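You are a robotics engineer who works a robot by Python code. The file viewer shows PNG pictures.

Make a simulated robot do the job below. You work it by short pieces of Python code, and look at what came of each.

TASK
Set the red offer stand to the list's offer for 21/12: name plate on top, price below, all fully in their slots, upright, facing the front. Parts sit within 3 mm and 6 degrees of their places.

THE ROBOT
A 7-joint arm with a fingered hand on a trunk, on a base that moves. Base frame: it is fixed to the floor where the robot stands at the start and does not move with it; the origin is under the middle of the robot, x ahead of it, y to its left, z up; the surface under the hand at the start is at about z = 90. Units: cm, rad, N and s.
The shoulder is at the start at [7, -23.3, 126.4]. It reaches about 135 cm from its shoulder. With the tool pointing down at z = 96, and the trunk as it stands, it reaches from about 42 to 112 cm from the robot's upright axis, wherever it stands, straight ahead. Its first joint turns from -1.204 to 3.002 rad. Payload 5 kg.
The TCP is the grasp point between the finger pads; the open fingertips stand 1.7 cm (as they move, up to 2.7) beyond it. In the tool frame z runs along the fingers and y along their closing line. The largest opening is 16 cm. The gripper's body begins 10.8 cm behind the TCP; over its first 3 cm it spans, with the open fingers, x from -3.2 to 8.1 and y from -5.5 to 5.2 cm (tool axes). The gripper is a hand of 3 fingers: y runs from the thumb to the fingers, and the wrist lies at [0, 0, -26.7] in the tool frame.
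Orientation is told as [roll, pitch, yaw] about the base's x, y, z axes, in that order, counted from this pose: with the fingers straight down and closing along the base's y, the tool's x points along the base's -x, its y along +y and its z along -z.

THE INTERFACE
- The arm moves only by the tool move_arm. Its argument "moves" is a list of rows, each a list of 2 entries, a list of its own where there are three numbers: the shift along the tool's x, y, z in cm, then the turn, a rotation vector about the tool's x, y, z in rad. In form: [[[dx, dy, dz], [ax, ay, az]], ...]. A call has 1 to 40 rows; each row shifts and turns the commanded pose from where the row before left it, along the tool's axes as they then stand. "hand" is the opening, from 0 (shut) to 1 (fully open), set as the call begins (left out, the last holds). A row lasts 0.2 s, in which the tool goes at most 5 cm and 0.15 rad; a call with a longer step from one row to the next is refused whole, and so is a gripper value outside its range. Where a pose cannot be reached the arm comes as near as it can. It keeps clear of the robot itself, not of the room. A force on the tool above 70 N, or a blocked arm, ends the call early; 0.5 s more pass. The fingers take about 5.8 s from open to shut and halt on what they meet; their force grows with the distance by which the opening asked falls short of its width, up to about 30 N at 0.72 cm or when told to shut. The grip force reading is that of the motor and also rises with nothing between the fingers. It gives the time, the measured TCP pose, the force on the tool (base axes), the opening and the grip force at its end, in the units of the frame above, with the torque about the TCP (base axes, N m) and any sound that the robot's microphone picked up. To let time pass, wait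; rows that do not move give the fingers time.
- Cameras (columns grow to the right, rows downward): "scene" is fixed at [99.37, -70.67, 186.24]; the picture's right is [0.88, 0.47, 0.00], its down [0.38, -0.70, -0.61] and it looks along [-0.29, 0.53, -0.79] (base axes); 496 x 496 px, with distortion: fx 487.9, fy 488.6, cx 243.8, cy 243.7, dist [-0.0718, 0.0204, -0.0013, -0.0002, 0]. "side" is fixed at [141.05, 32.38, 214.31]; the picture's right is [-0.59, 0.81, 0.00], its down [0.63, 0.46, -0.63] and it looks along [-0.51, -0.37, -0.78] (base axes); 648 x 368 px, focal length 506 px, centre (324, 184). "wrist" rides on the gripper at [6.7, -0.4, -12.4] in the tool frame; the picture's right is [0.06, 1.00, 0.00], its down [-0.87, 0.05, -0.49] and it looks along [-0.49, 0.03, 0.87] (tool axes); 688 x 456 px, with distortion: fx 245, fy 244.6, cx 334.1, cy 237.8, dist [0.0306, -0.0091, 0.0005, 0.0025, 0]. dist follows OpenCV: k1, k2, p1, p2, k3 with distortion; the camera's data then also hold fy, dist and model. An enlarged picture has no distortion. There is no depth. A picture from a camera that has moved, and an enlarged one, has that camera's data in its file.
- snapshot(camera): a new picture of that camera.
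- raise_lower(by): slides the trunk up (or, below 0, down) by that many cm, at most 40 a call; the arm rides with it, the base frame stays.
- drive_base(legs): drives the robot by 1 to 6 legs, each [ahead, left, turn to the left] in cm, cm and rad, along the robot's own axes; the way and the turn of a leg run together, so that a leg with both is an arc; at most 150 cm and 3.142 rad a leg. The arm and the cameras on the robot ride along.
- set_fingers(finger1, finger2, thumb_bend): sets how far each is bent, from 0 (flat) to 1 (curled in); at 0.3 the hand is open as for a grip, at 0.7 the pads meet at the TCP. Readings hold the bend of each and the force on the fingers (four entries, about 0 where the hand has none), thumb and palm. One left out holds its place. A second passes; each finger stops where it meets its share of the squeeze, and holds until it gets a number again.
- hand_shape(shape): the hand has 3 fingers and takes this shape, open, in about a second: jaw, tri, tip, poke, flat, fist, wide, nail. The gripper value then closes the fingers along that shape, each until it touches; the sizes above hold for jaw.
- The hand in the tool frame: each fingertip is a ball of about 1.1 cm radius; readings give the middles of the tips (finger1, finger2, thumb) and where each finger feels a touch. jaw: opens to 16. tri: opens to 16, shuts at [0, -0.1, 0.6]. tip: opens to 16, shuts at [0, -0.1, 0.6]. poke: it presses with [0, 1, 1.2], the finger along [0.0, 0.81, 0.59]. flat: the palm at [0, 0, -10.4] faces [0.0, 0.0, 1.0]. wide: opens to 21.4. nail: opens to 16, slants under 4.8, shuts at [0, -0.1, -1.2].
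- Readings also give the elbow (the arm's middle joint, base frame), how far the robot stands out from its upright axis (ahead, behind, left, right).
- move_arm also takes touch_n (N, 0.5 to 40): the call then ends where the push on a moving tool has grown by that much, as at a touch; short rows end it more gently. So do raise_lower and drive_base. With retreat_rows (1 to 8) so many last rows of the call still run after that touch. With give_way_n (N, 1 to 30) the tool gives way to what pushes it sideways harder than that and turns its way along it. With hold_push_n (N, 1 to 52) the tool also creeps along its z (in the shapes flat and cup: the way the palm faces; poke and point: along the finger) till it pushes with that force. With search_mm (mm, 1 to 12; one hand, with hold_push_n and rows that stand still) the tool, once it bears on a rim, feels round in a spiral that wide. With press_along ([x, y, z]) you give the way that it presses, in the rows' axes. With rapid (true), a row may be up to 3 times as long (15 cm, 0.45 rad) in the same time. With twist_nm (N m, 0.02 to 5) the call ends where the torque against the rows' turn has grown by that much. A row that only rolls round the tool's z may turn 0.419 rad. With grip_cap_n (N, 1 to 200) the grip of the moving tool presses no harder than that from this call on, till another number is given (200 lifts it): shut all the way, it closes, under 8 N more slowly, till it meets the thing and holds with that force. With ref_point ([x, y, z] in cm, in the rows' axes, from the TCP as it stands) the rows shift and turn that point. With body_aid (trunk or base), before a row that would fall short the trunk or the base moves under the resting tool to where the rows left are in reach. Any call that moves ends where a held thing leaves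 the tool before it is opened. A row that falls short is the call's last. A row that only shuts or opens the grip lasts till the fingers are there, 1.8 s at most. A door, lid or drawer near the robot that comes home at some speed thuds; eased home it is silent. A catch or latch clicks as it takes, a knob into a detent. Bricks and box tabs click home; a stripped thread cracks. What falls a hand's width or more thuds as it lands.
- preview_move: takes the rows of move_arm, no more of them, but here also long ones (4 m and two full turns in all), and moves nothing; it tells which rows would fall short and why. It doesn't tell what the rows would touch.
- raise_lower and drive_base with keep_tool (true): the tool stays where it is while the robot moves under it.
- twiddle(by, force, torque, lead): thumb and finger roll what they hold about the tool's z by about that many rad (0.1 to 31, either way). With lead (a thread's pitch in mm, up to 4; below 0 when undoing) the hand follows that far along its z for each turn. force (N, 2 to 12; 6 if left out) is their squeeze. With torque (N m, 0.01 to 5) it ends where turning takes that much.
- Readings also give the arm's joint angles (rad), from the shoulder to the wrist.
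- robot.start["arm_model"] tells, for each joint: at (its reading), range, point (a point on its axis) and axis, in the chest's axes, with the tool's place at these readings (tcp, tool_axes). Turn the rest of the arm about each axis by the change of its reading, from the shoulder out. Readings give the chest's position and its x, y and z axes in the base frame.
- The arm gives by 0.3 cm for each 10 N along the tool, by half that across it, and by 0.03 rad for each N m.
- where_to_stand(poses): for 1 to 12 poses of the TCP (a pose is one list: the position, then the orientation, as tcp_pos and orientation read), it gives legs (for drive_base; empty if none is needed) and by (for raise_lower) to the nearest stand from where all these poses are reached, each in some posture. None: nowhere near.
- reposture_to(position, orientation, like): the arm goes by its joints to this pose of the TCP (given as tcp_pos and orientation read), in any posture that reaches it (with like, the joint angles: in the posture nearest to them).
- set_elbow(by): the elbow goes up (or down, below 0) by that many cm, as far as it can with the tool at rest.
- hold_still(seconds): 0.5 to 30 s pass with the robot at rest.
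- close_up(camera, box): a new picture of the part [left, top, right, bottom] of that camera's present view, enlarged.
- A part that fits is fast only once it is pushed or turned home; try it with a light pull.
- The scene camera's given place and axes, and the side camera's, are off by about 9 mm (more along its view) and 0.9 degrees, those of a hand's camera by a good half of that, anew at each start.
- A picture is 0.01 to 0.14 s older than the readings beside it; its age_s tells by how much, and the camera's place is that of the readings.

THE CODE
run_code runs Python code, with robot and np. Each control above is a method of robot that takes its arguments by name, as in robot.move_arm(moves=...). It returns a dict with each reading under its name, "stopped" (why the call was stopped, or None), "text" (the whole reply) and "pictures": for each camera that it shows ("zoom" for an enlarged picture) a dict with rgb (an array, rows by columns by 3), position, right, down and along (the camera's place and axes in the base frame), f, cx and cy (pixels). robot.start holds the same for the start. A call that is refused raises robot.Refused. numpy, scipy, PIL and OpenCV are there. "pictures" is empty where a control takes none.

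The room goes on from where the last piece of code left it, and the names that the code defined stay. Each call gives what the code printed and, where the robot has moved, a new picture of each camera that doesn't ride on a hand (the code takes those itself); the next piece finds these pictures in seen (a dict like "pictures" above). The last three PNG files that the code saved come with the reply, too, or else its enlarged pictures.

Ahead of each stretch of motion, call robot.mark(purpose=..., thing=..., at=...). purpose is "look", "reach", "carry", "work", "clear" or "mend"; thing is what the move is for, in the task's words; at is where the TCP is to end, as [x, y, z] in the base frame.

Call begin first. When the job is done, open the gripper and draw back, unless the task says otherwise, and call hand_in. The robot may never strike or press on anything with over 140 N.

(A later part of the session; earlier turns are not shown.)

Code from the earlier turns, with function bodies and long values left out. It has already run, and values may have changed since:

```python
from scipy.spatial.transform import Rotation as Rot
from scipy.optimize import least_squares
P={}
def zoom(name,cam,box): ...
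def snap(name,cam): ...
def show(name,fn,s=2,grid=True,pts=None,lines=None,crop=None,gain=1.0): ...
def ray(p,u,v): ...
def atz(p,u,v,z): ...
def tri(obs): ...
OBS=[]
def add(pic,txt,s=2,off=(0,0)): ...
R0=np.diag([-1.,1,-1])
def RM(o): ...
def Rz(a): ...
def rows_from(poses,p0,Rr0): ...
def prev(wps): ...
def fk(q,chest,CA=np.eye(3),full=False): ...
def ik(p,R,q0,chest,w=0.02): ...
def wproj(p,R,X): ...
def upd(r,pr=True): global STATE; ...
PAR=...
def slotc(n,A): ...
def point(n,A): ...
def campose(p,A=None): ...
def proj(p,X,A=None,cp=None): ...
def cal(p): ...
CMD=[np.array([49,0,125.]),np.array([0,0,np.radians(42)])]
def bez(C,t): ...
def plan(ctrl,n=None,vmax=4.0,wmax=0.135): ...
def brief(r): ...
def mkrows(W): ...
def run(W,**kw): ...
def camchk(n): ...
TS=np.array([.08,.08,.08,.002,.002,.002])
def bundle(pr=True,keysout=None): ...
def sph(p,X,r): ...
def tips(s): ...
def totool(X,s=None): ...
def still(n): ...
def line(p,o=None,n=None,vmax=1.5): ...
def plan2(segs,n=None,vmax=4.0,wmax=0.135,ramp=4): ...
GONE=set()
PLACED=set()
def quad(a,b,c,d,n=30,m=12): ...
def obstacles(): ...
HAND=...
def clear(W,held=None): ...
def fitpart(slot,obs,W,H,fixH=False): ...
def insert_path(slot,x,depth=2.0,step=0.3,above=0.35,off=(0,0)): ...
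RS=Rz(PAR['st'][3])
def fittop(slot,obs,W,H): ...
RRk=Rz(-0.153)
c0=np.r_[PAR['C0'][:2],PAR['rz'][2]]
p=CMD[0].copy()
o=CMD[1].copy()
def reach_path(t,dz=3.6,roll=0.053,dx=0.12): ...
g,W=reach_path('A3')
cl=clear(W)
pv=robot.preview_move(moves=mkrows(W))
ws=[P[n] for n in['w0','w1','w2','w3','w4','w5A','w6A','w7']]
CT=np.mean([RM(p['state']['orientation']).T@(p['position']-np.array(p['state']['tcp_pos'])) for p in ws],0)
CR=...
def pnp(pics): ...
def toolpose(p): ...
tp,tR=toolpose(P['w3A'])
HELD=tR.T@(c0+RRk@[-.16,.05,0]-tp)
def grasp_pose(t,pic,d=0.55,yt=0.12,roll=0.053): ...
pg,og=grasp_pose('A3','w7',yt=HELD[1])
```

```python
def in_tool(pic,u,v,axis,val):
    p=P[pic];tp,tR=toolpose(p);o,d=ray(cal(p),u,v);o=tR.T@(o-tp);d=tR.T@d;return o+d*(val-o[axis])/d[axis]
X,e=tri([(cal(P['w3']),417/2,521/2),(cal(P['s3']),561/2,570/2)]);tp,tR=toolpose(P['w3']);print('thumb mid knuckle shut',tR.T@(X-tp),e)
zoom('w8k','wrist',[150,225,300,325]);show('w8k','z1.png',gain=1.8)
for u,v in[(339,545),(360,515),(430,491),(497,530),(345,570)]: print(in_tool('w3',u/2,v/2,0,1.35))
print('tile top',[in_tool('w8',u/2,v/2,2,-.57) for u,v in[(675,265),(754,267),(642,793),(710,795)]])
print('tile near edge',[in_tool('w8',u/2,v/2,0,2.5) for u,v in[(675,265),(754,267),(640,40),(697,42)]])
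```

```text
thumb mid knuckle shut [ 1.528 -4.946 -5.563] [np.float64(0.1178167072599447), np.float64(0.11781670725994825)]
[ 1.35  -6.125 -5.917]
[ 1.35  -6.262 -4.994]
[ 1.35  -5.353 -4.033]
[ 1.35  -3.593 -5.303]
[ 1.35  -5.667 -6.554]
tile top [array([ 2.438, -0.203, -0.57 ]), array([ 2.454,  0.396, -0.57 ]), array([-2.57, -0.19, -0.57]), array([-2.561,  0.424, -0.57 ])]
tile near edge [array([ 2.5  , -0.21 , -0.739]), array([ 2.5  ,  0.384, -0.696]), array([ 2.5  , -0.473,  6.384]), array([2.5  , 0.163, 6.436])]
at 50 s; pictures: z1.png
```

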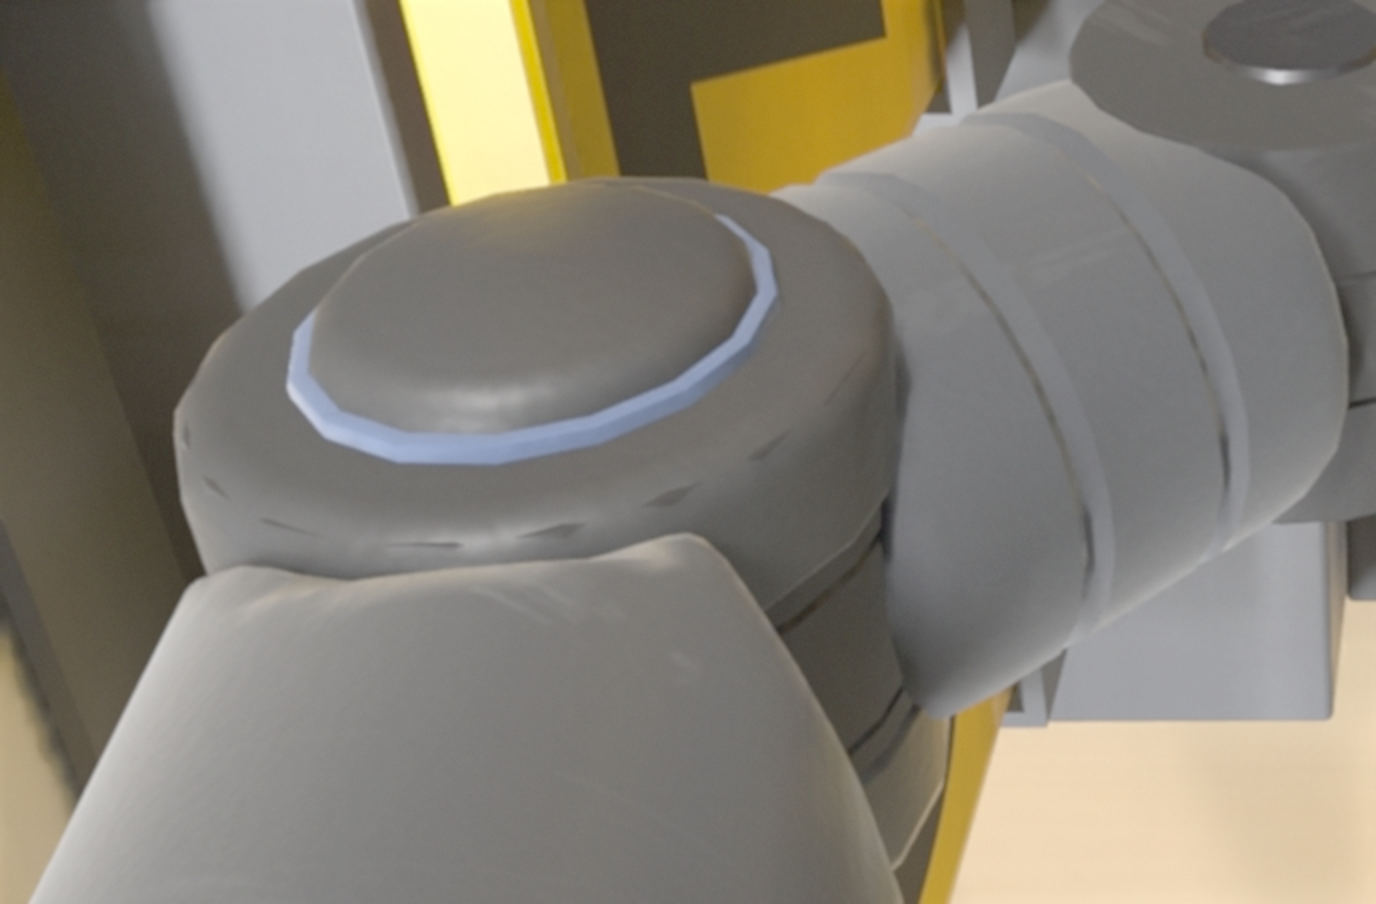

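```python
tp,tR=toolpose(P['w4A']);BIAS=np.array([81.286,-37.353,108.])-tp;print('bias',BIAS,Rot.from_matrix(tR@R0.T).as_euler('xyz'))
def sethand(op):
    global HAND
    k=(op-0.4)*.5
    HAND=[([1.5,1.2+k,.55],1.1),([-1.5,1.2+k,.55],1.1),([0,-1.15-k,.45],1.1),([0,-2.55-k,-2.2],1.2),([0,-3.75-k,-3.9],1.25),([0,-4.95-k,-5.45],1.35),([0,-4.3-k/2,-8],1.4),([1.5,3+k,-1.5],1.3),([-1.5,3+k,-1.5],1.3),([1.5,4.5+k,-5.6],1.5),([-1.5,4.5+k,-5.6],1.5),([6.9,-.4,-12.5],1.7),([7.6,-.4,-14],1.7),([0,2.5,-14],3.7),([0,-2.5,-14],3.7),([0,0,-20],3.7)]
YS=-np.pi/2+PAR['st'][3]
def carry_path(slot,foot=(-.06,-.21,7.65),roll=.04,hover=1.0,lift=109.5):
    x,y,z=CMD[0];o=CMD[1];yr=o[2];oe=[roll,0,YS-.006];e=slotc(slot,PAR)+[0,0,hover]-RM(oe)@foot+BIAS;fr=RS[:,0]
    return e,plan2([([[x,y,z+2.5,*o]],1.6),[[x,y,lift,*o]],[[x,y,123,*o],[84,y+2,119,.04,0,yr-.5],[94,-12,120,.04,0,YS+1.0],[e[0]+2*fr[0],e[1]+2*fr[1],119,*oe],[e[0]+fr[0],e[1]+fr[1],112,*oe],[*e,*oe]]],wmax=.14,vmax=4.4)
GONE.add('A3');sethand(.4)
e,W=carry_path('d1');cl=clear(W,(2.5,7.7));print(len(W),e,cl);pv=robot.preview_move(moves=mkrows(W));print(pv['text'])
if 'every row' in pv['text'] and len(W)<=40 and cl.get('easel',9)>3 and min(cl.values())>.7:
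    robot.mark(purpose='carry',thing='digit 2',at=(e-[0,0,2.75]).tolist())
    r=run(W)
    zoom('w9','wrist',[275,135,395,285]);show('w9','z1.png')
    zoom('s9','scene',[205,400,265,460]);show('s9','z2.png');zoom('i9','side',[175,165,265,220]);show('i9','z3.png')
```

```text
bias [-0.103  0.087  0.075] [-0.004  0.002 -1.884]
33 [ 86.109 -46.655 102.55 ] {'A2': 1.3, 'A4': 1.5, 'B2': 3.8, 'B3': 1.6, 'B4': 3.9, 'in N': 1.6}
every row is in reach
fingertips at the last pose, as now bent (base frame): [[87.7, -45.6, 102.0], [86.7, -48.4, 101.9], [85.0, -46.3, 102.0]]
t 57.9 stopped None | tcp [85.96, -46.74, 102.37] [0.037, -0.002, -1.894] | cmd [ 86.109 -46.655 102.55 ] [ 0.04   0.    -1.894]
  F [-1.0, 0.3, -0.1] M [0.0, 0.01, 0.01] open 0.42 grip 19.8 [8.4, 9.2, 0.1, 0.0, 17.8, 0.0] [[1.43, 1.18, 0.47], [-1.5, 1.25, 0.55], [0.11, -1.07, 0.41]]
  q [1.943, 0.805, -2.206, 1.484, -1.208, 0.246, 2.545] chest [0.65, -0.65, 138.2]
   {'touch': [[1.52, 0.43, 0.51], [-1.49, 0.32, 0.43], [-0.01, -0.21, 0.39]], "joints allow a turn about the tool's z of": [0.524, -5.585]}
at 58 s; pictures: scene, side, z1.png, z2.png, z3.png
```

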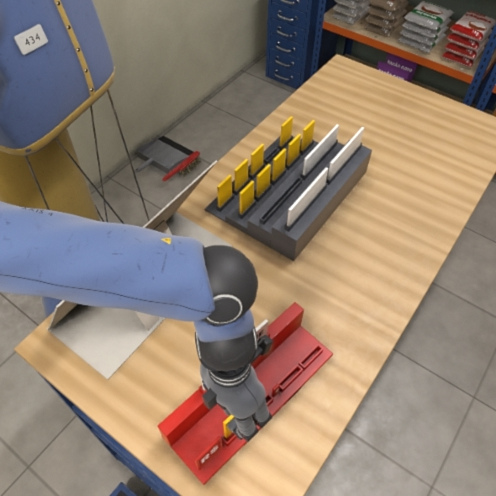

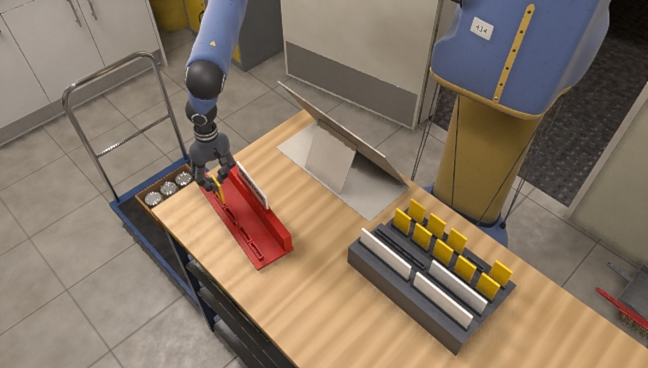

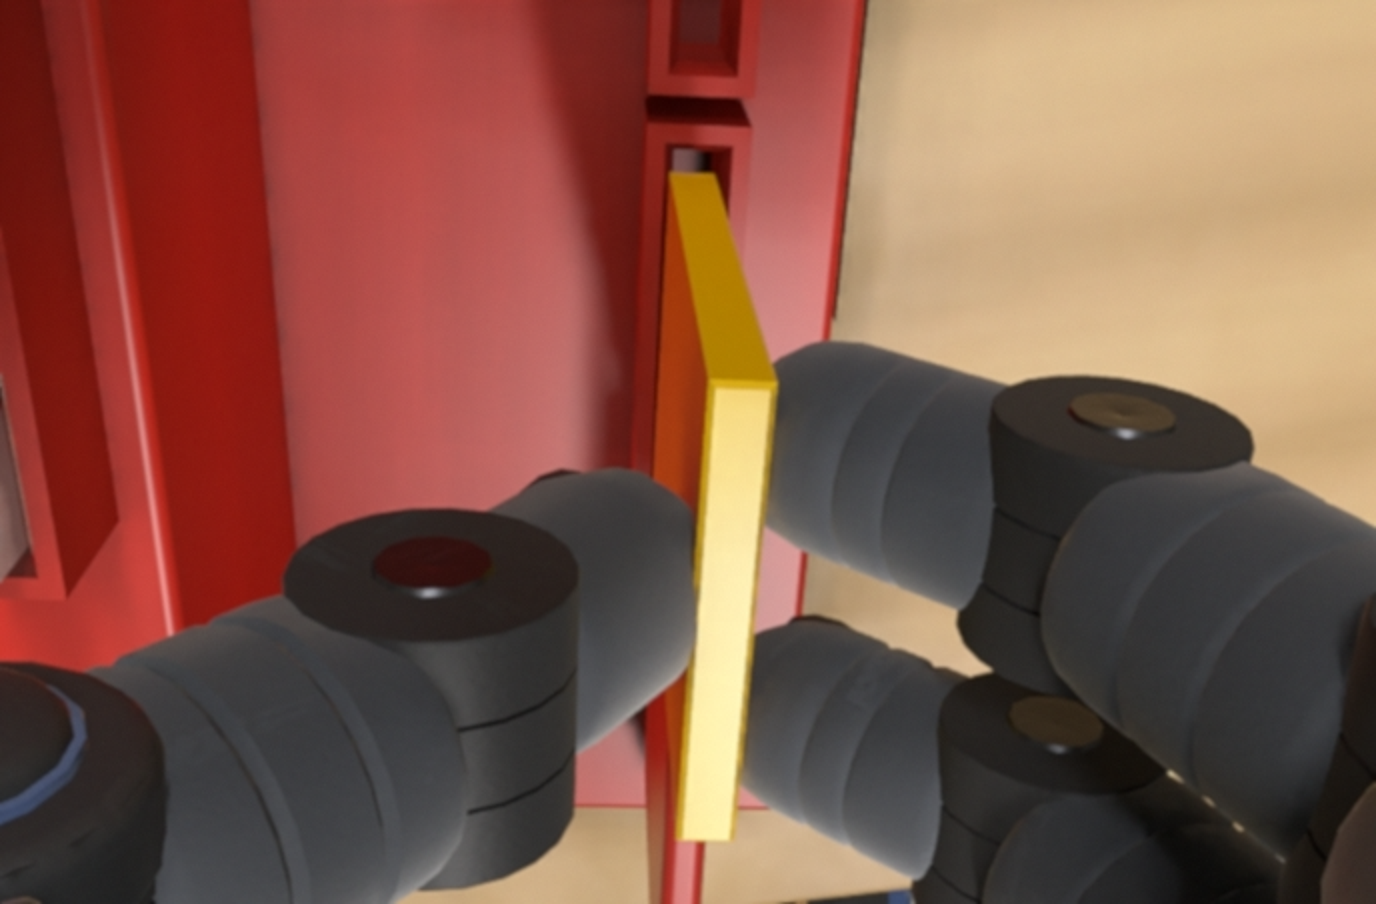

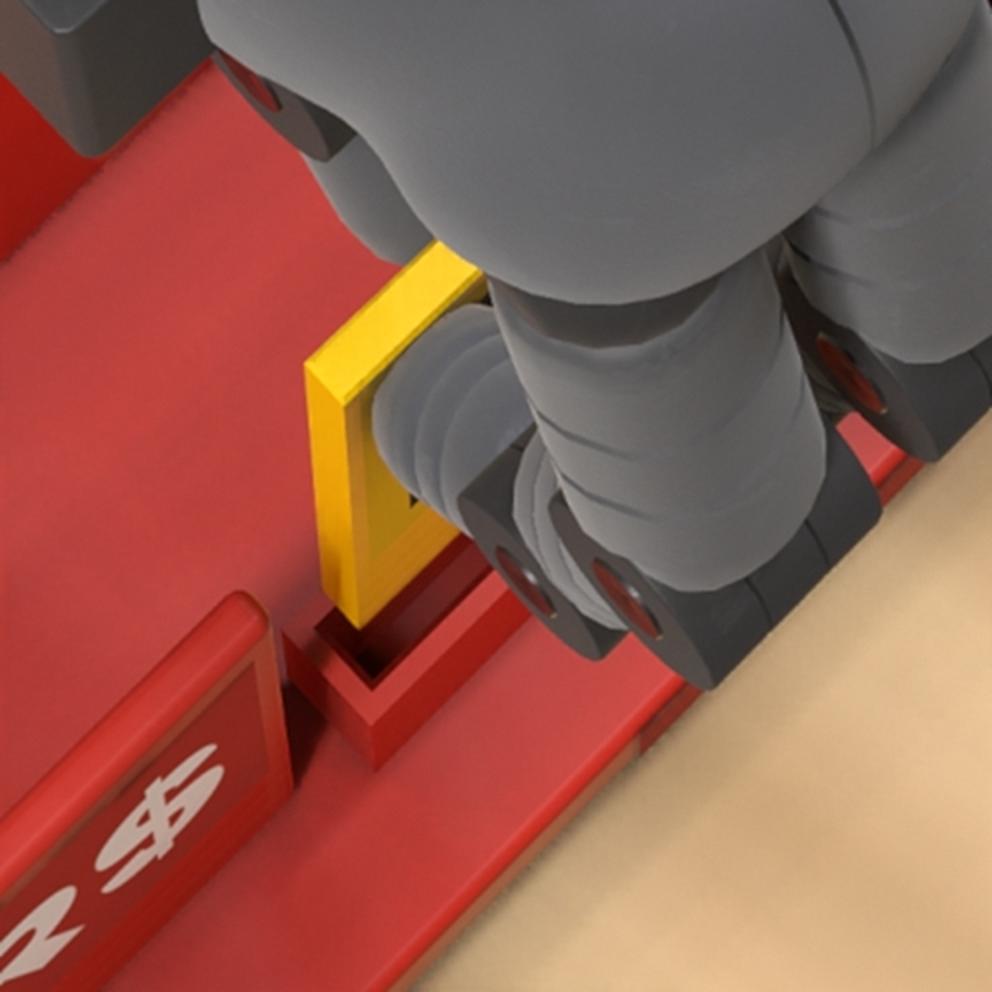

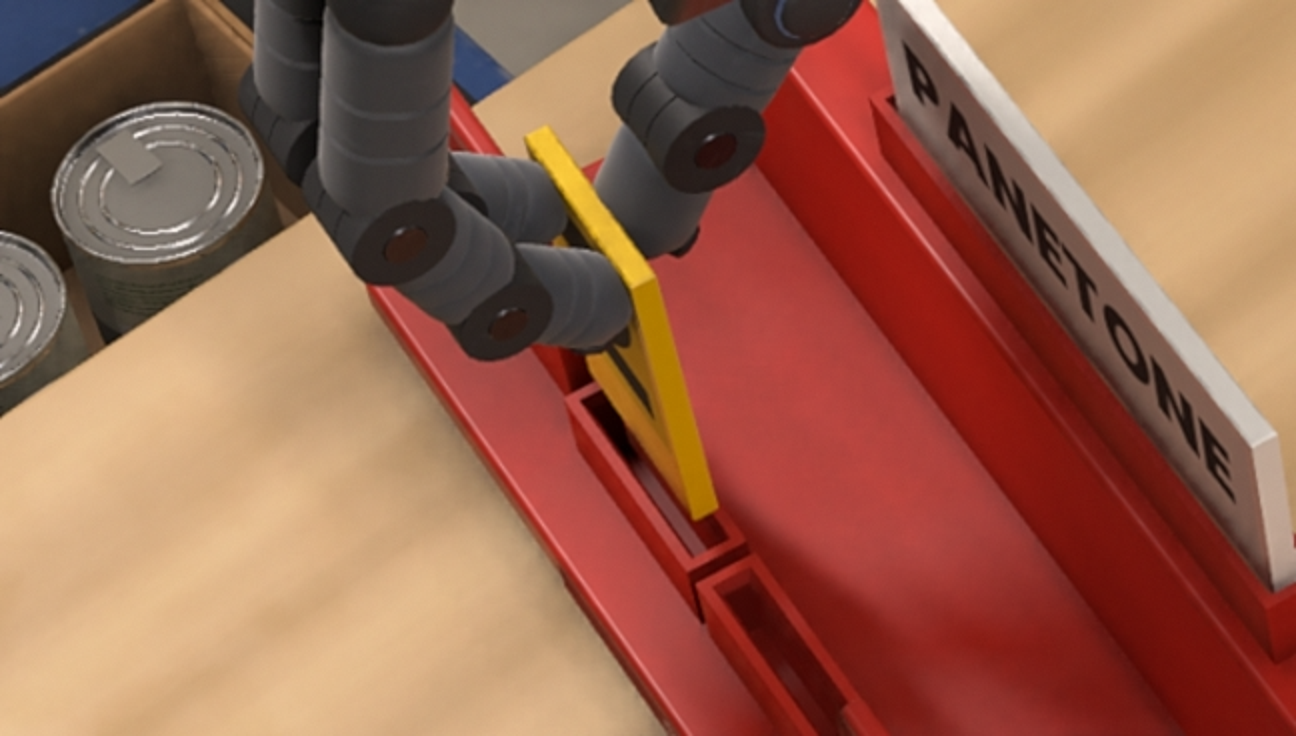

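```python
_point=point
def point(n,A):
    if n not in A and n.endswith('m'):
        o,c=n.split('.');sx=.5 if c[0]=='f' else -.5;sy=.5 if c[1]=='r' else -.5
        return slotc(o,A)+Rz(A['st'][3])@[sx*A['mo'][0],sy*A['mo'][1],0]
    return _point(n,A)
PAR['mo']=np.array([.93,5.35])
OBS[:]=[o for o in OBS if not(o[0]=='scA' and o[1]=='d1.fl')]
add('w5C','d4 bl 850 167 fl 960 176 blm 875 144 flm 946 150; d3 br 842 203 fr 951 213 bl 758 683 fl 856 686 brm 858 231 frm 927 237 blm 781 664 flm 842 667; d2 br 727 850 brm 741 870 frm 798 873')
add('w9','d1 br 647 121 fr 751 126 brm 667 145 frm 731 149; d2 bl 647 95 fl 753 100 blm 669 74 flm 737 77; N fl 66 597 fl0 118 521')
add('s9','d1 fl 371 725 fl0 374 772 blm 314 629 flm 371 690');add('i9','d1 fl 565 398 fr 686 573 br 746 541 flm 582 400 frm 693 557 brm 729 538')
sd=bundle();print(PAR['mo'])
def locres(pics):
    for k in pics: print(k,[(o[1],np.round(proj(P[k],point(o[1],PAR))-o[2:4],1).tolist()) for o in OBS if o[0]==k])
locres(['w9','s9','i9'])
x1=fitpart('d1',[('w9',2,'br 707 379 fr 778 381 bl 676 839 fl 735 841 br0 669 172 fr0 714 173'),('s9',2,'bl 304 362 fl 345 405 fl0 359 630 bl0 322 590'),('i9',2,'fl 525 138 bl 548 126 fr 631 287 br 655 275 fr0 694 521 br0 718 508')],5,8.2)
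```

```text
i4 0.65 ; i9 0.78 ; s4 0.71 ; s9 0.71 ; scA 1.02 ; scB 0.99 ; scC 0.95 ; scD 0.74 ; scE 0.55 ; scF 0.56 ; siA 0.57 ; siB 0.66 ; siC 0.58 ; siD 0.54 ; siE 0.65 ; siF 0.50 ; w0A 1.14 ; w0B 0.89 ; w1A 1.05 ; w1B 0.61 ; w1C 0.64 ; w2A 0.92 ; w2B 0.66 ; w2C 0.61 ; w3A 0.18 ; w3B 1.40 ; w3C 0.71 ; w4A 0.20 ; w4C 1.15 ; w5A 0.07 ; w5C 0.88 ; w7 0.70 ; w9 0.78 
c_scene [ 0.84  -0.187  1.494 -0.006  0.009  0.013] [0.118 0.219 0.279 0.001 0.001 0.001]
c_side [ 0.62  -0.018  0.999 -0.001 -0.011 -0.007] [0.163 0.248 0.286 0.001 0.001 0.001]
c_wrist [-0.216 -0.072 -0.471  0.001 -0.001  0.009] [0.038 0.171 0.3   0.001 0.001 0.001]
st [ 89.511 -36.888  93.746  -0.318] [0.049 0.046 0.348 0.001]
sl [ 5.889  1.453 16.839  1.914] [0.009 0.005 0.021 0.015]
sd [-10.474  -4.19    4.196] [0.012 0.008 0.007]
sN [-7.783 -2.981  7.073] [0.011 0.008 0.015]
tile [ 4.989  0.582 15.987] [0.007 0.003 0.018]
rz [ 99.624 101.617 103.086 105.579] [0.348 0.347 0.346 0.346]
X.easel [64.533 -7.994 90.652] [0.046 0.046 0.352]
A0 [56.78   2.632 -0.151] [0.047 0.044 0.002]
A1 [57.867  9.522 -0.15 ] [0.053 0.048 0.004]
A3 [59.985 23.33  -0.154] [0.067 0.059 0.003]
B3 [66.682 22.298 -0.153] [0.065 0.056 0.003]
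C0 [70.954  5.491 -0.153] [0.047 0.042 0.002]
t_0.0 [-0.047 -0.05  -0.008 -0.    -0.001 -0.   ] [0.067 0.065 0.056 0.001 0.001 0.001]
t_14.5 [ 0.067 -0.017  0.013  0.    -0.002  0.001] [0.056 0.053 0.047 0.001 0.001 0.001]
t_19.1 [-0.005  0.059  0.053  0.     0.     0.002] [0.046 0.042 0.037 0.001 0.001 0.001]
t_23.9 [-0.1    0.044  0.011  0.001  0.001  0.001] [0.047 0.044 0.038 0.001 0.001 0.001]
t_30.7 [-0.046  0.027  0.     0.001 -0.001 -0.003] [0.053 0.052 0.049 0.001 0.001 0.002]
t_45.7 [ 0.03  -0.055 -0.107 -0.002 -0.     0.002] [0.058 0.051 0.048 0.002 0.002 0.001]
t_32.9 [ 0.003 -0.04   0.086  0.     0.001 -0.001] [0.052 0.051 0.047 0.001 0.001 0.001]
t_57.9 [ 0.08   0.026 -0.066  0.     0.001 -0.   ] [0.059 0.053 0.048 0.002 0.002 0.001]
[0.931 5.338]
w9 [('d1.br', [0.4, 1.2]), ('d1.fr', [0.1, 1.0]), ('d1.brm', [-0.7, -0.3]), ('d1.frm', [0.2, -0.9]), ('d2.bl', [1.0, -0.5]), ('d2.fl', [0.1, -0.6]), ('d2.blm', [-0.2, 0.0]), ('d2.flm', [-0.6, 0.1]), ('N.fl', [0.2, 0.2]), ('N.fl0', [-0.4, -0.0])]
s9 [('d1.fl', [-0.4, 0.1]), ('d1.fl0', [0.4, -0.6]), ('d1.blm', [0.8, -0.5]), ('d1.flm', [0.6, -0.1])]
i9 [('d1.fl', [-0.2, 0.2]), ('d1.fr', [1.1, -0.5]), ('d1.br', [0.5, 0.2]), ('d1.flm', [-0.7, 0.6]), ('d1.frm', [-0.1, 0.6]), ('d1.brm', [0.7, 0.3])]
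bottom middle rel. slot mouth (front,along,up) [-0.161  0.004  0.986] rot [-0.009  0.006 -0.009] deg [-0.511  0.366 -0.504] H 8.235387260243307
 res [ 1.   0.4 -0.4  0.7  0.2  0.2 -0.4 -0.3  0.2 -0.  -0.3  0.6  0.6 -0.1 -0.3 -0.1  0.2  0.2  0.5 -0.1 -0.5 -0.3  0.7 -0.5  0.4  1.1  1.2  0.7  0.3 -0.2  0.6
  0.1  0. ]
 sd [0.012 0.012 0.037 0.002 0.002 0.003 0.041]
at 58 s; pictures: none, as the robot has not moved
```

```python
RS=Rz(PAR['st'][3])
xx=x1.copy();xx[4]=0
W=insert_path('d1',xx,depth=2.02,step=.28);print(W[[3,-1]])
robot.mark(purpose='work',thing='digit 2',at=W[-1,:3].tolist())
r=run(W,touch_n=12)
zoom('w10','wrist',[120,135,420,335]);show('w10','z1.png')
zoom('s10','scene',[195,385,265,455]);show('s10','z2.png');zoom('i10','side',[175,160,275,217]);show('i10','z3.png')
```

```text
[[ 86.238 -46.776 101.913   0.04    0.009  -1.885]
 [ 86.238 -46.776  99.543   0.04    0.009  -1.885]]
t 61.0 stopped None | tcp [86.17, -46.73, 99.56] [0.044, 0.009, -1.891] | cmd [ 86.238 -46.776  99.543] [ 0.04   0.009 -1.885]
  F [-0.9, 0.7, 2.1] M [0.02, 0.01, 0.02] open 0.43 grip 20.3 [8.7, 9.6, 0.0, 0.0, 18.8, 0.0] [[1.43, 1.18, 0.47], [-1.5, 1.25, 0.55], [0.11, -1.07, 0.41]]
  q [1.871, 0.82, -2.145, 1.468, -1.208, 0.201, 2.527] chest [0.62, -0.64, 138.25]
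   {'touch': [[1.47, 0.41, 0.51], [-1.48, 0.35, 0.44], [-0.08, -0.3, 0.47]], "joints allow a turn about the tool's z of": [0.524, -5.585]}
at 61 s; pictures: scene, side, z1.png, z2.png, z3.png
```

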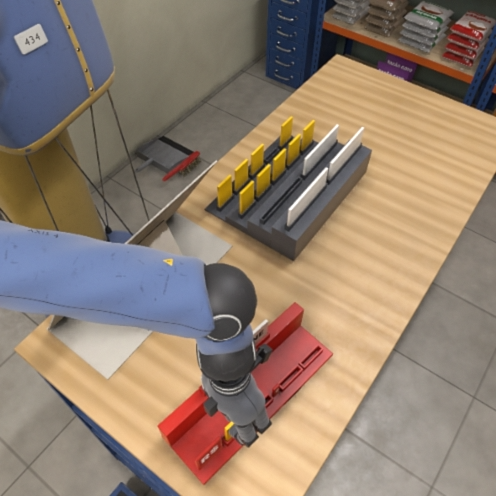

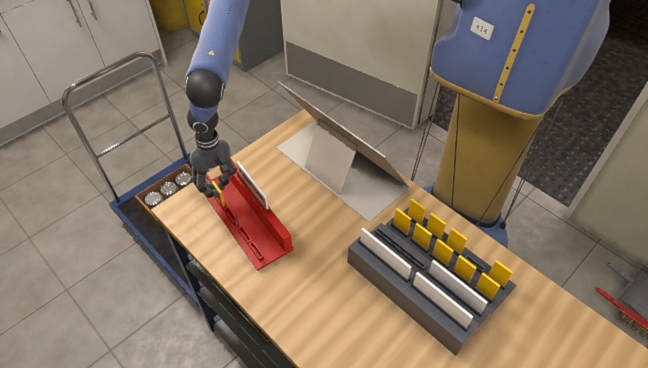

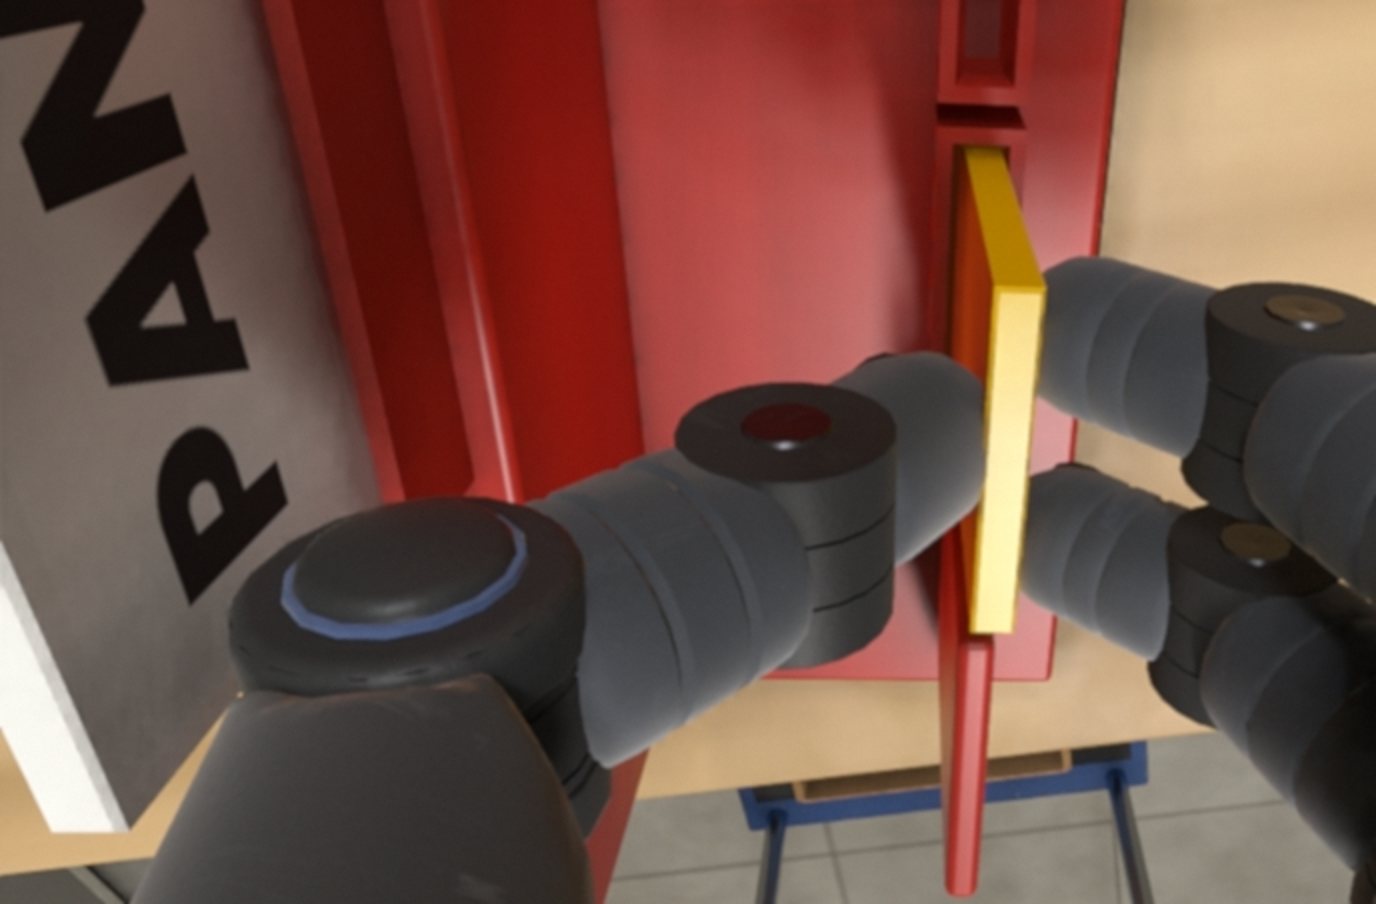

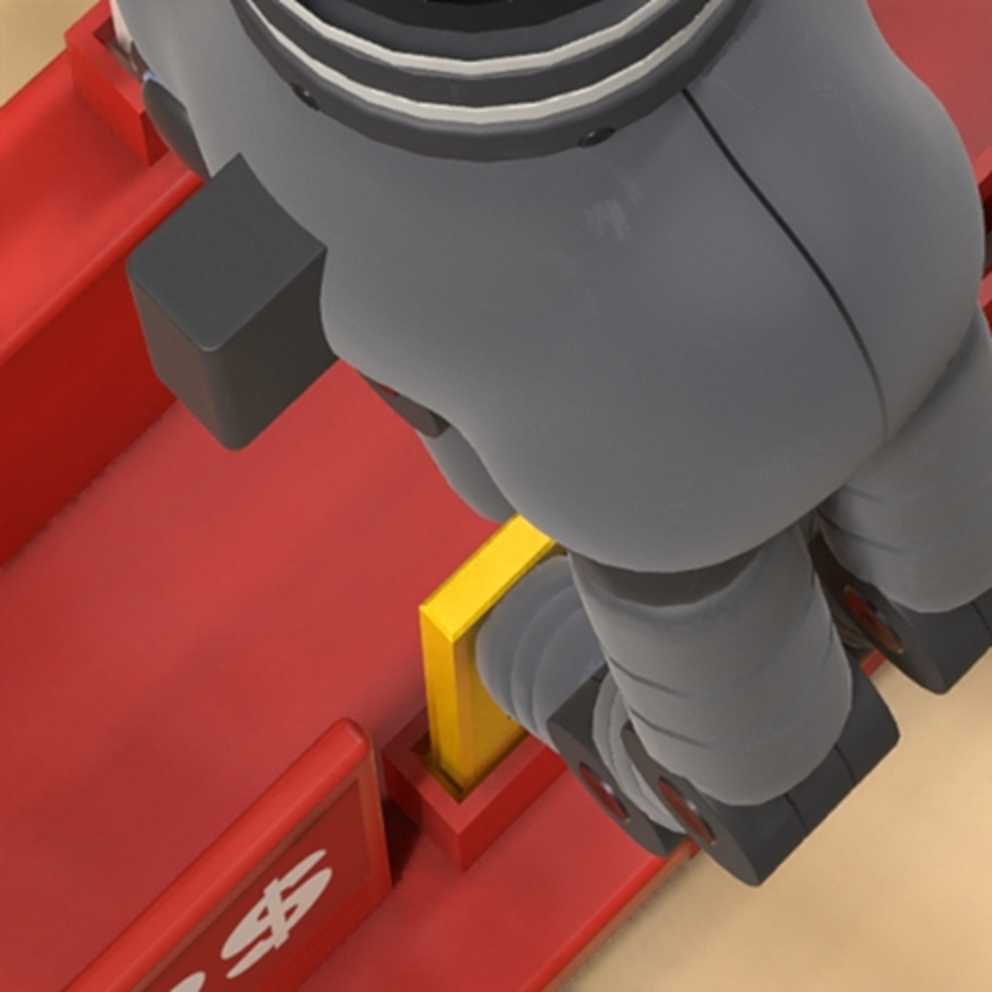

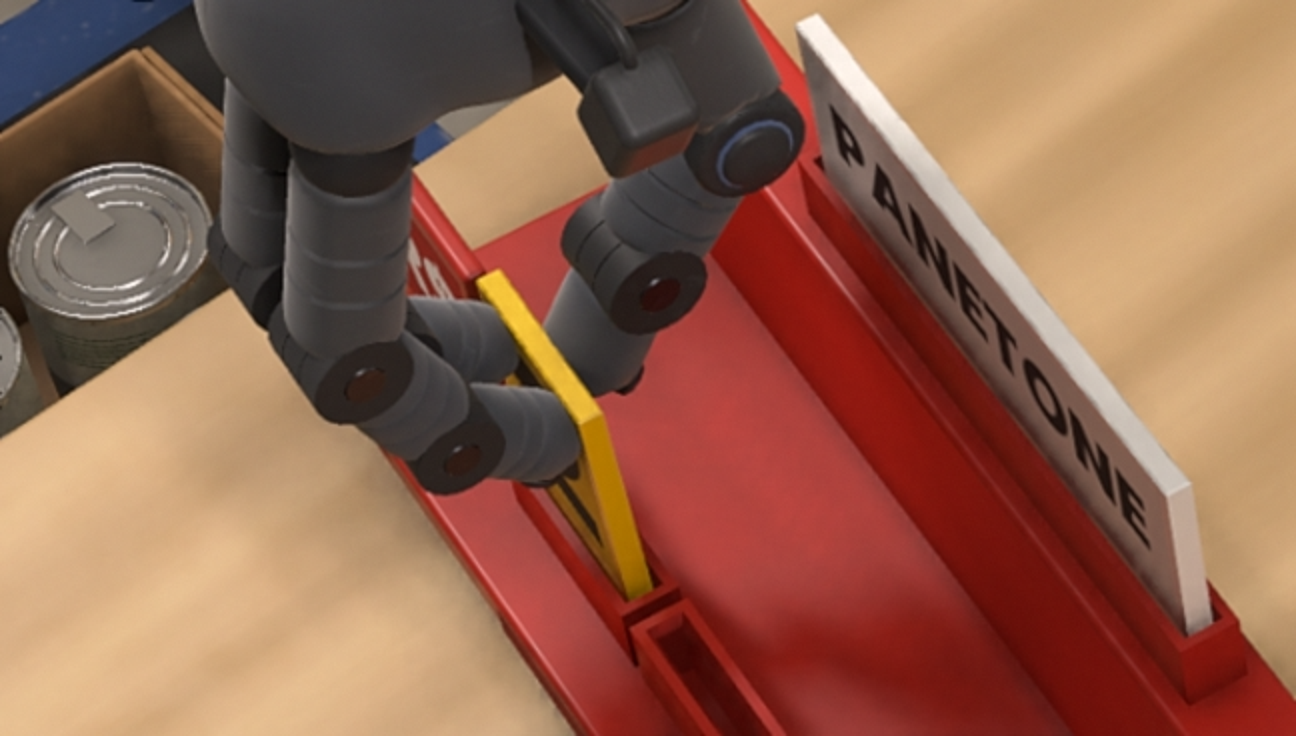

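```python
xt=fittop('d1',[('s10',2,'bl 419 606 fl 453 643'),('i10',2,'fl 477 280 bl 499 269 fr 578 426 br 601 414')],5,8.2)
def release(thing):
    p=CMD[0].copy();o=CMD[1].copy();fr=RS[:,0]
    W=[np.r_[p+[0,0,d]+f*fr,o[0]*k,o[1],o[2]] for d,f,k in[(.02,0,.9),(.06,.03,.6),(.12,.06,.3),(.5,.08,0),(1.5,.08,0),(3.0,.1,0),(5,.4,0),(6.8,.9,0),(7.8,1.2,0)]]
    robot.mark(purpose='clear',thing=thing,at=W[-1][:3].tolist());return run(W,hand=0.085)
def reach_path(t,dz=3.6,roll=0.04,b=(0,0)):
    x,y,z=CMD[0];g=np.r_[PAR[t][:2]+b,PAR['rz']['ABCD'.index(t[0])]]+RRk@[.1,0,0];yr=np.pi/2+PAR[t][2]+0.005;ys=CMD[1][2]
    return g,plan2([[[x,y,116,0,0,ys],[90,-15,116,0,0,ys+1.0],[84,max(g[1]+6,22),115,0,0,yr-.6],[g[0],max(g[1],14),116,roll,0,yr],[g[0],g[1],112,roll,0,yr],[g[0],g[1],g[2]+dz,roll,0,yr]]],wmax=.14,vmax=4.3)
def go_reach(t,thing,pic,b):
    sethand(2.1);g,W=reach_path(t,b=b);cl=clear(W);print(len(W),cl);pv=robot.preview_move(moves=mkrows(W));print(pv['text'])
    if 'every row' in pv['text'] and len(W)<=40 and cl.get('easel',9)>3 and min(cl.values())>1:
        robot.mark(purpose='reach',thing=thing,at=(g-[0,0,.55]).tolist())
        run(W,hand=0.125)
        zoom(pic,'wrist',[230,120,470,320]);show(pic,'z1.png',pts=[proj(P[pic],point(n+'.'+k,PAR)) for n in[t] for k in['bl','fl','br','fr']])
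if xt[2]<6.55:
    r=release('digit 2');PLACED.add('d1')
    if r['stopped'] is None:
        go_reach('A1','digit 4','w11',(-.1,-.05))
        zoom('s11','scene',[180,315,330,475]);show('s11','z2.png');zoom('i11','side',[175,155,300,230]);show('i11','z3.png')
```

```text
d1 top middle [0.131 0.039 6.442] depth 1.76 tilt,yaw deg [-0.197 -0.773] res [ 0.4  0.3 -0.2 -0.  -0.5  0.1  0.6 -0.2 -0.2 -0.1  0.5 -0.1 -0.2 -0.7]
t 63.1 stopped None | tcp [87.35, -47.16, 107.34] [0.004, 0.011, -1.893] | cmd [ 87.378 -47.15  107.343] [ 0.     0.009 -1.885]
  F [0.0, -0.8, 0.2] M [0.01, 0.01, 0.03] open 1.28 grip 0.1 [0.0, 0.1, 0.1, 0.0, 0.1, 0.0] [[1.51, 1.68, 0.7], [-1.5, 1.68, 0.61], [0.0, -1.89, 0.49]]
  q [1.948, 0.791, -2.133, 1.396, -1.319, 0.305, 2.464] chest [0.71, -0.77, 138.34]
   {"joints allow a turn about the tool's z of": [0.524, -5.585]}
29 {'A0': 3.3, 'A1': 2.3, 'A2': 3.4, 'B1': 3.4}
every row is in reach
fingertips at the last pose, as now bent (base frame): [[56.1, 8.4, 102.5], [56.6, 11.4, 102.6], [59.9, 9.4, 102.5]]
t 70.0 stopped None | tcp [58.16, 9.61, 102.92] [0.039, -0.001, 1.421] | cmd [ 57.865   9.457 103.224] [0.04  0.    1.425]
  F [0.2, 0.3, 0.2] M [-0.01, 0.01, 0.01] open 1.93 grip 0.0 [0.0, 0.0, 0.0, 0.0, 0.0, 0.0] [[1.52, 1.99, 0.76], [-1.51, 2.15, 0.65], [-0.01, -2.24, 0.52]]
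  q [2.066, 0.106, -2.129, 2.044, -0.902, 0.26, 0.456] chest [0.64, -0.2, 138.37]
   {"joints allow a turn about the tool's z of": [2.618, -3.491]}
at 70 s; pictures: scene, side, z1.png, z2.png, z3.png
```

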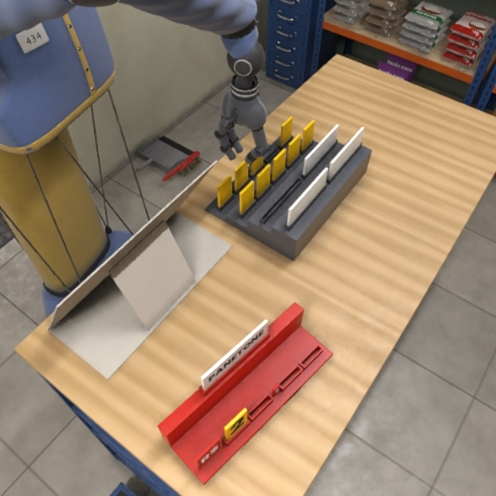

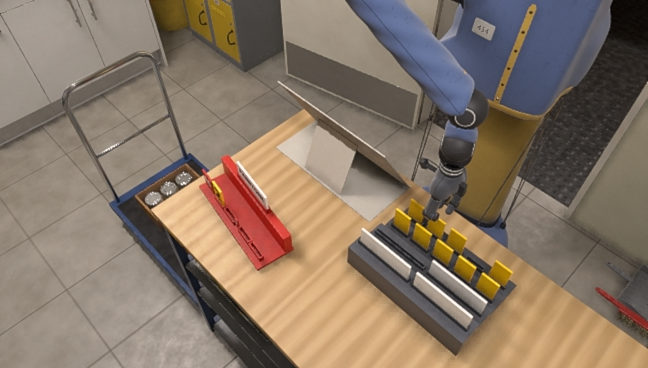

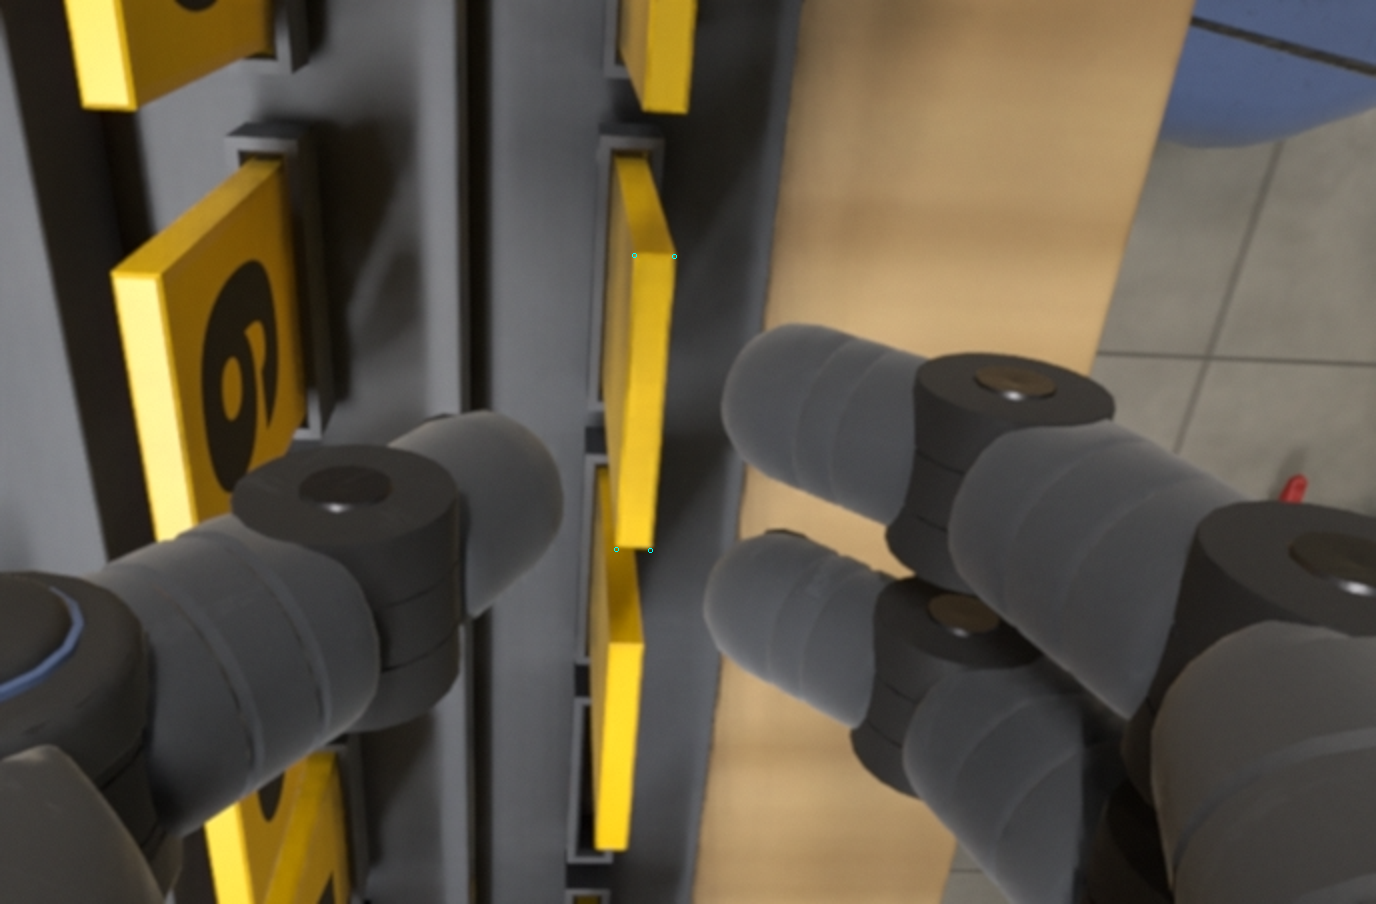

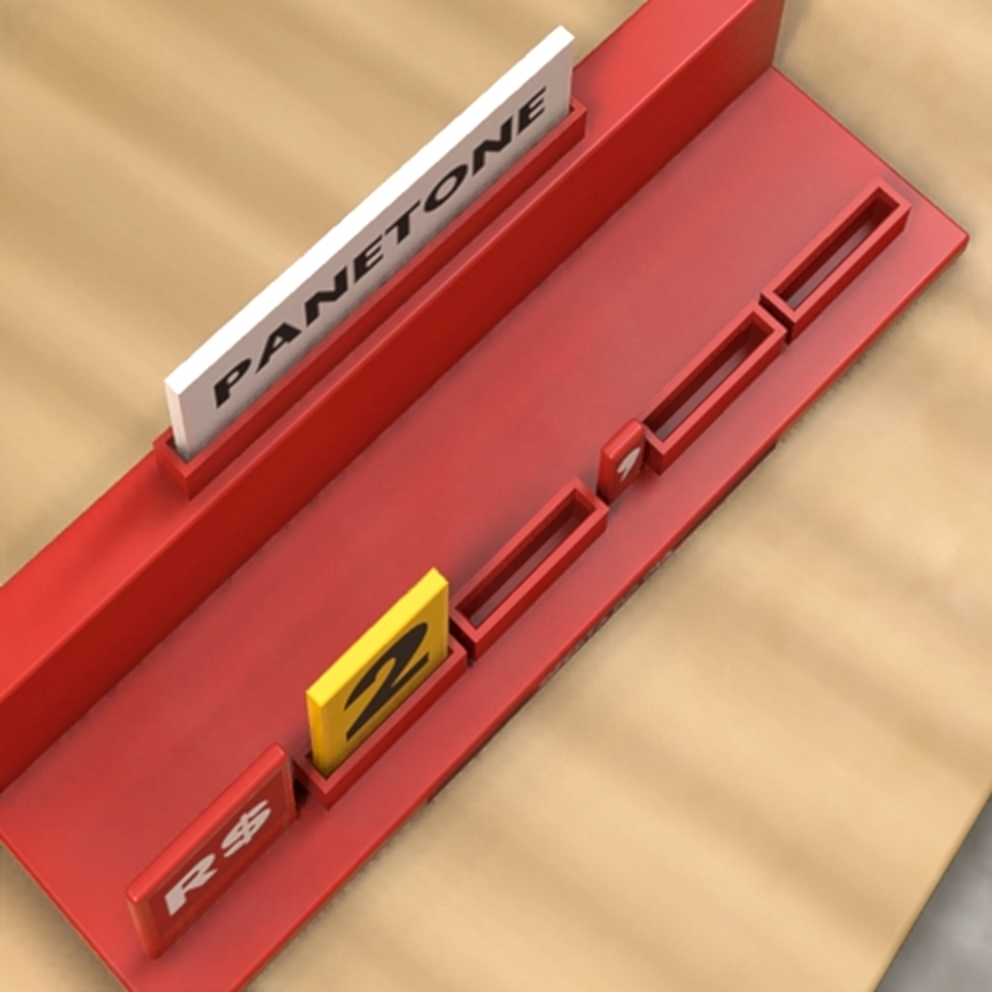

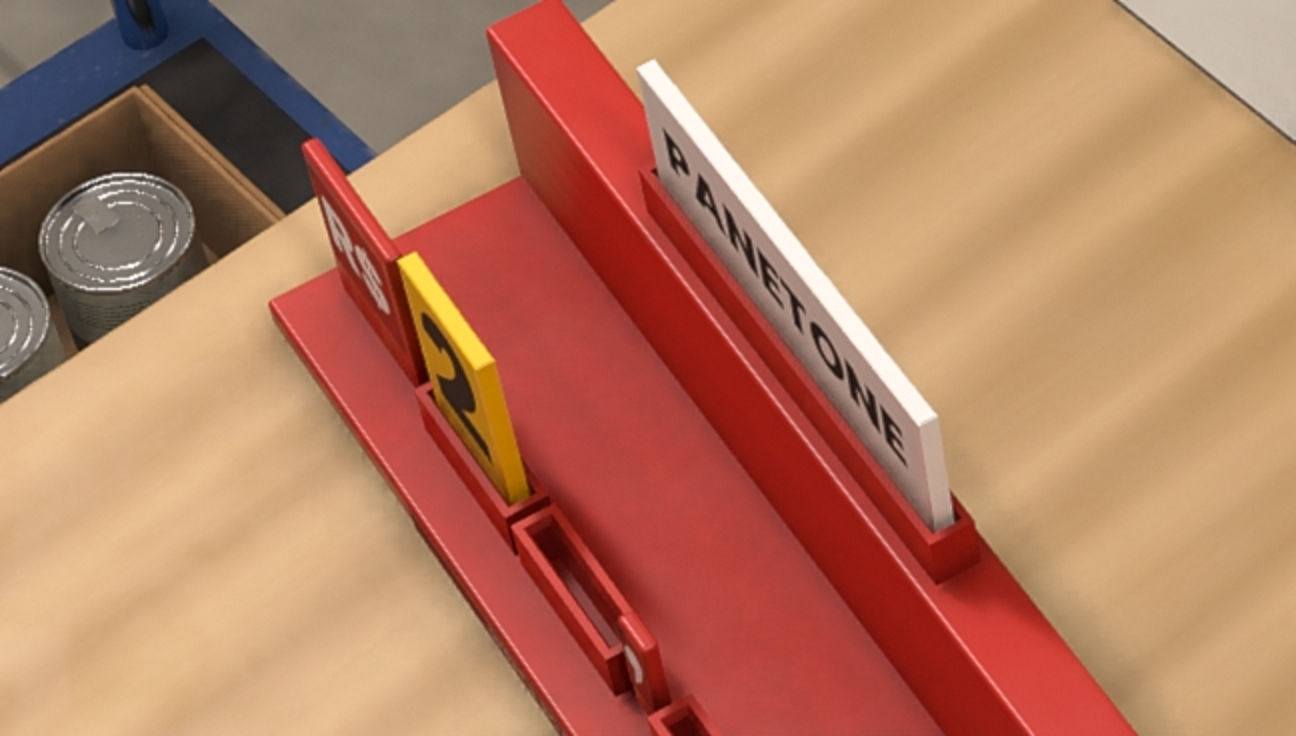

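```python
add('w11','A0 fr 642 111 br 688 113; A1 fl 636 252 bl 677 253 fr 618 547 br 654 548; A2 fl 609 642 bl 643 643 fr 597 849 br 627 850; B0 fr 83 109 br 133 111; B1 fl 111 272 bl 159 274')
pnp(['w11'])
def grip_and_carry(t,pic,slot,thing,tag,sbox,ibox,pathf=None):
    pg,og=grasp_pose(t,pic,yt=0.10,roll=0.04);print(pg,og)
    assert np.linalg.norm(pg[:2]-CMD[0][:2])<.6
    r=run(line(pg,og,vmax=1.0),touch_n=5)
    if r['stopped'] is not None: return
    r=run(still(5),hand=0.0)
    zoom('wg'+tag,'wrist',[275,135,395,285])
    if not(.25<r['opening']<.7 and min(r['finger forces'][:2])>5): show('wg'+tag,'z1.png');return
    GONE.add(t);sethand(.4)
    e,W=(pathf or carry_path)(slot);cl=clear(W,(2.5,7.7));print(len(W),e,cl);pv=robot.preview_move(moves=mkrows(W));print(pv['text'])
    if 'every row' in pv['text'] and len(W)<=40 and cl.get('easel',9)>EMIN and min(cl.values())>.5:
        robot.mark(purpose='carry',thing=thing,at=(e-[0,0,2.75]).tolist())
        r=run(W);looks(tag,sbox,ibox)
def looks(tag,sbox,ibox):
    zoom('w'+tag,'wrist',[275,135,395,285]);show('w'+tag,'z1.png')
    zoom('s'+tag,'scene',sbox);show('s'+tag,'z2.png');zoom('i'+tag,'side',ibox);show('i'+tag,'z3.png')
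EMIN=3
BIAS=np.array([86.238,-46.776,102.56])-(slotc('d1',PAR)+[0,0,1]-RM([.04,.009,-1.885])@[-.06,-.21,7.65]);print(BIAS)
YS=-np.pi/2+PAR['st'][3]+.006
grip_and_carry('A1','w11','d2','digit 4','12',[228,378,288,438],[184,179,274,234])
```

```text
pnp [ 0.004  0.007 -0.074 -0.002 -0.001  0.002] rms 0.7958465390883575
[0.092 0.041 0.162]
tool by camera [ 58.155   9.521 103.032] [ 0.037 -0.005  1.418] goal [57.944  9.511 99.07 ]
[57.654  9.446 99.261] [0.043 0.005 1.428]
t 72.1 stopped None | tcp [58.02, 9.58, 99.19] [0.047, 0.005, 1.421] | cmd [57.654  9.446 99.261] [0.043 0.005 1.428]
  F [0.9, 0.3, 0.7] M [0.04, 0.02, -0.01] open 1.93 grip 0.1 [0.1, 0.1, 0.0, 0.0, 0.1, 0.0] [[1.52, 1.99, 0.76], [-1.51, 2.15, 0.65], [-0.01, -2.24, 0.52]]
  q [2.014, 0.084, -2.162, 2.025, -0.885, 0.218, 0.45] chest [0.66, -0.19, 138.41]
   {"joints allow a turn about the tool's z of": [2.618, -3.491]}
t 74.3 stopped None | tcp [58.0, 9.56, 99.2] [0.046, 0.005, 1.419] | cmd [57.654  9.446 99.261] [0.043 0.005 1.428]
  F [-0.5, 0.1, 0.0] M [0.0, 0.04, -0.03] open 0.17 grip 20.4 [10.0, 9.1, 0.1, 0.1, 18.5, 0.1] [[1.53, 1.19, 0.66], [-1.5, 1.06, 0.59], [0.04, -1.24, 0.39]]
  q [2.014, 0.084, -2.162, 2.025, -0.885, 0.218, 0.45] chest [0.65, -0.19, 138.42]
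   {'mean force': [-0.06, 0.08, 0.19], 'touch': [[1.52, 0.27, 0.68], [-1.52, 0.27, 0.47], [-0.04, -0.34, 0.48]], "joints allow a turn about the tool's z of": [2.618, -3.491]}
at 74 s; pictures: scene, side, z1.png
```

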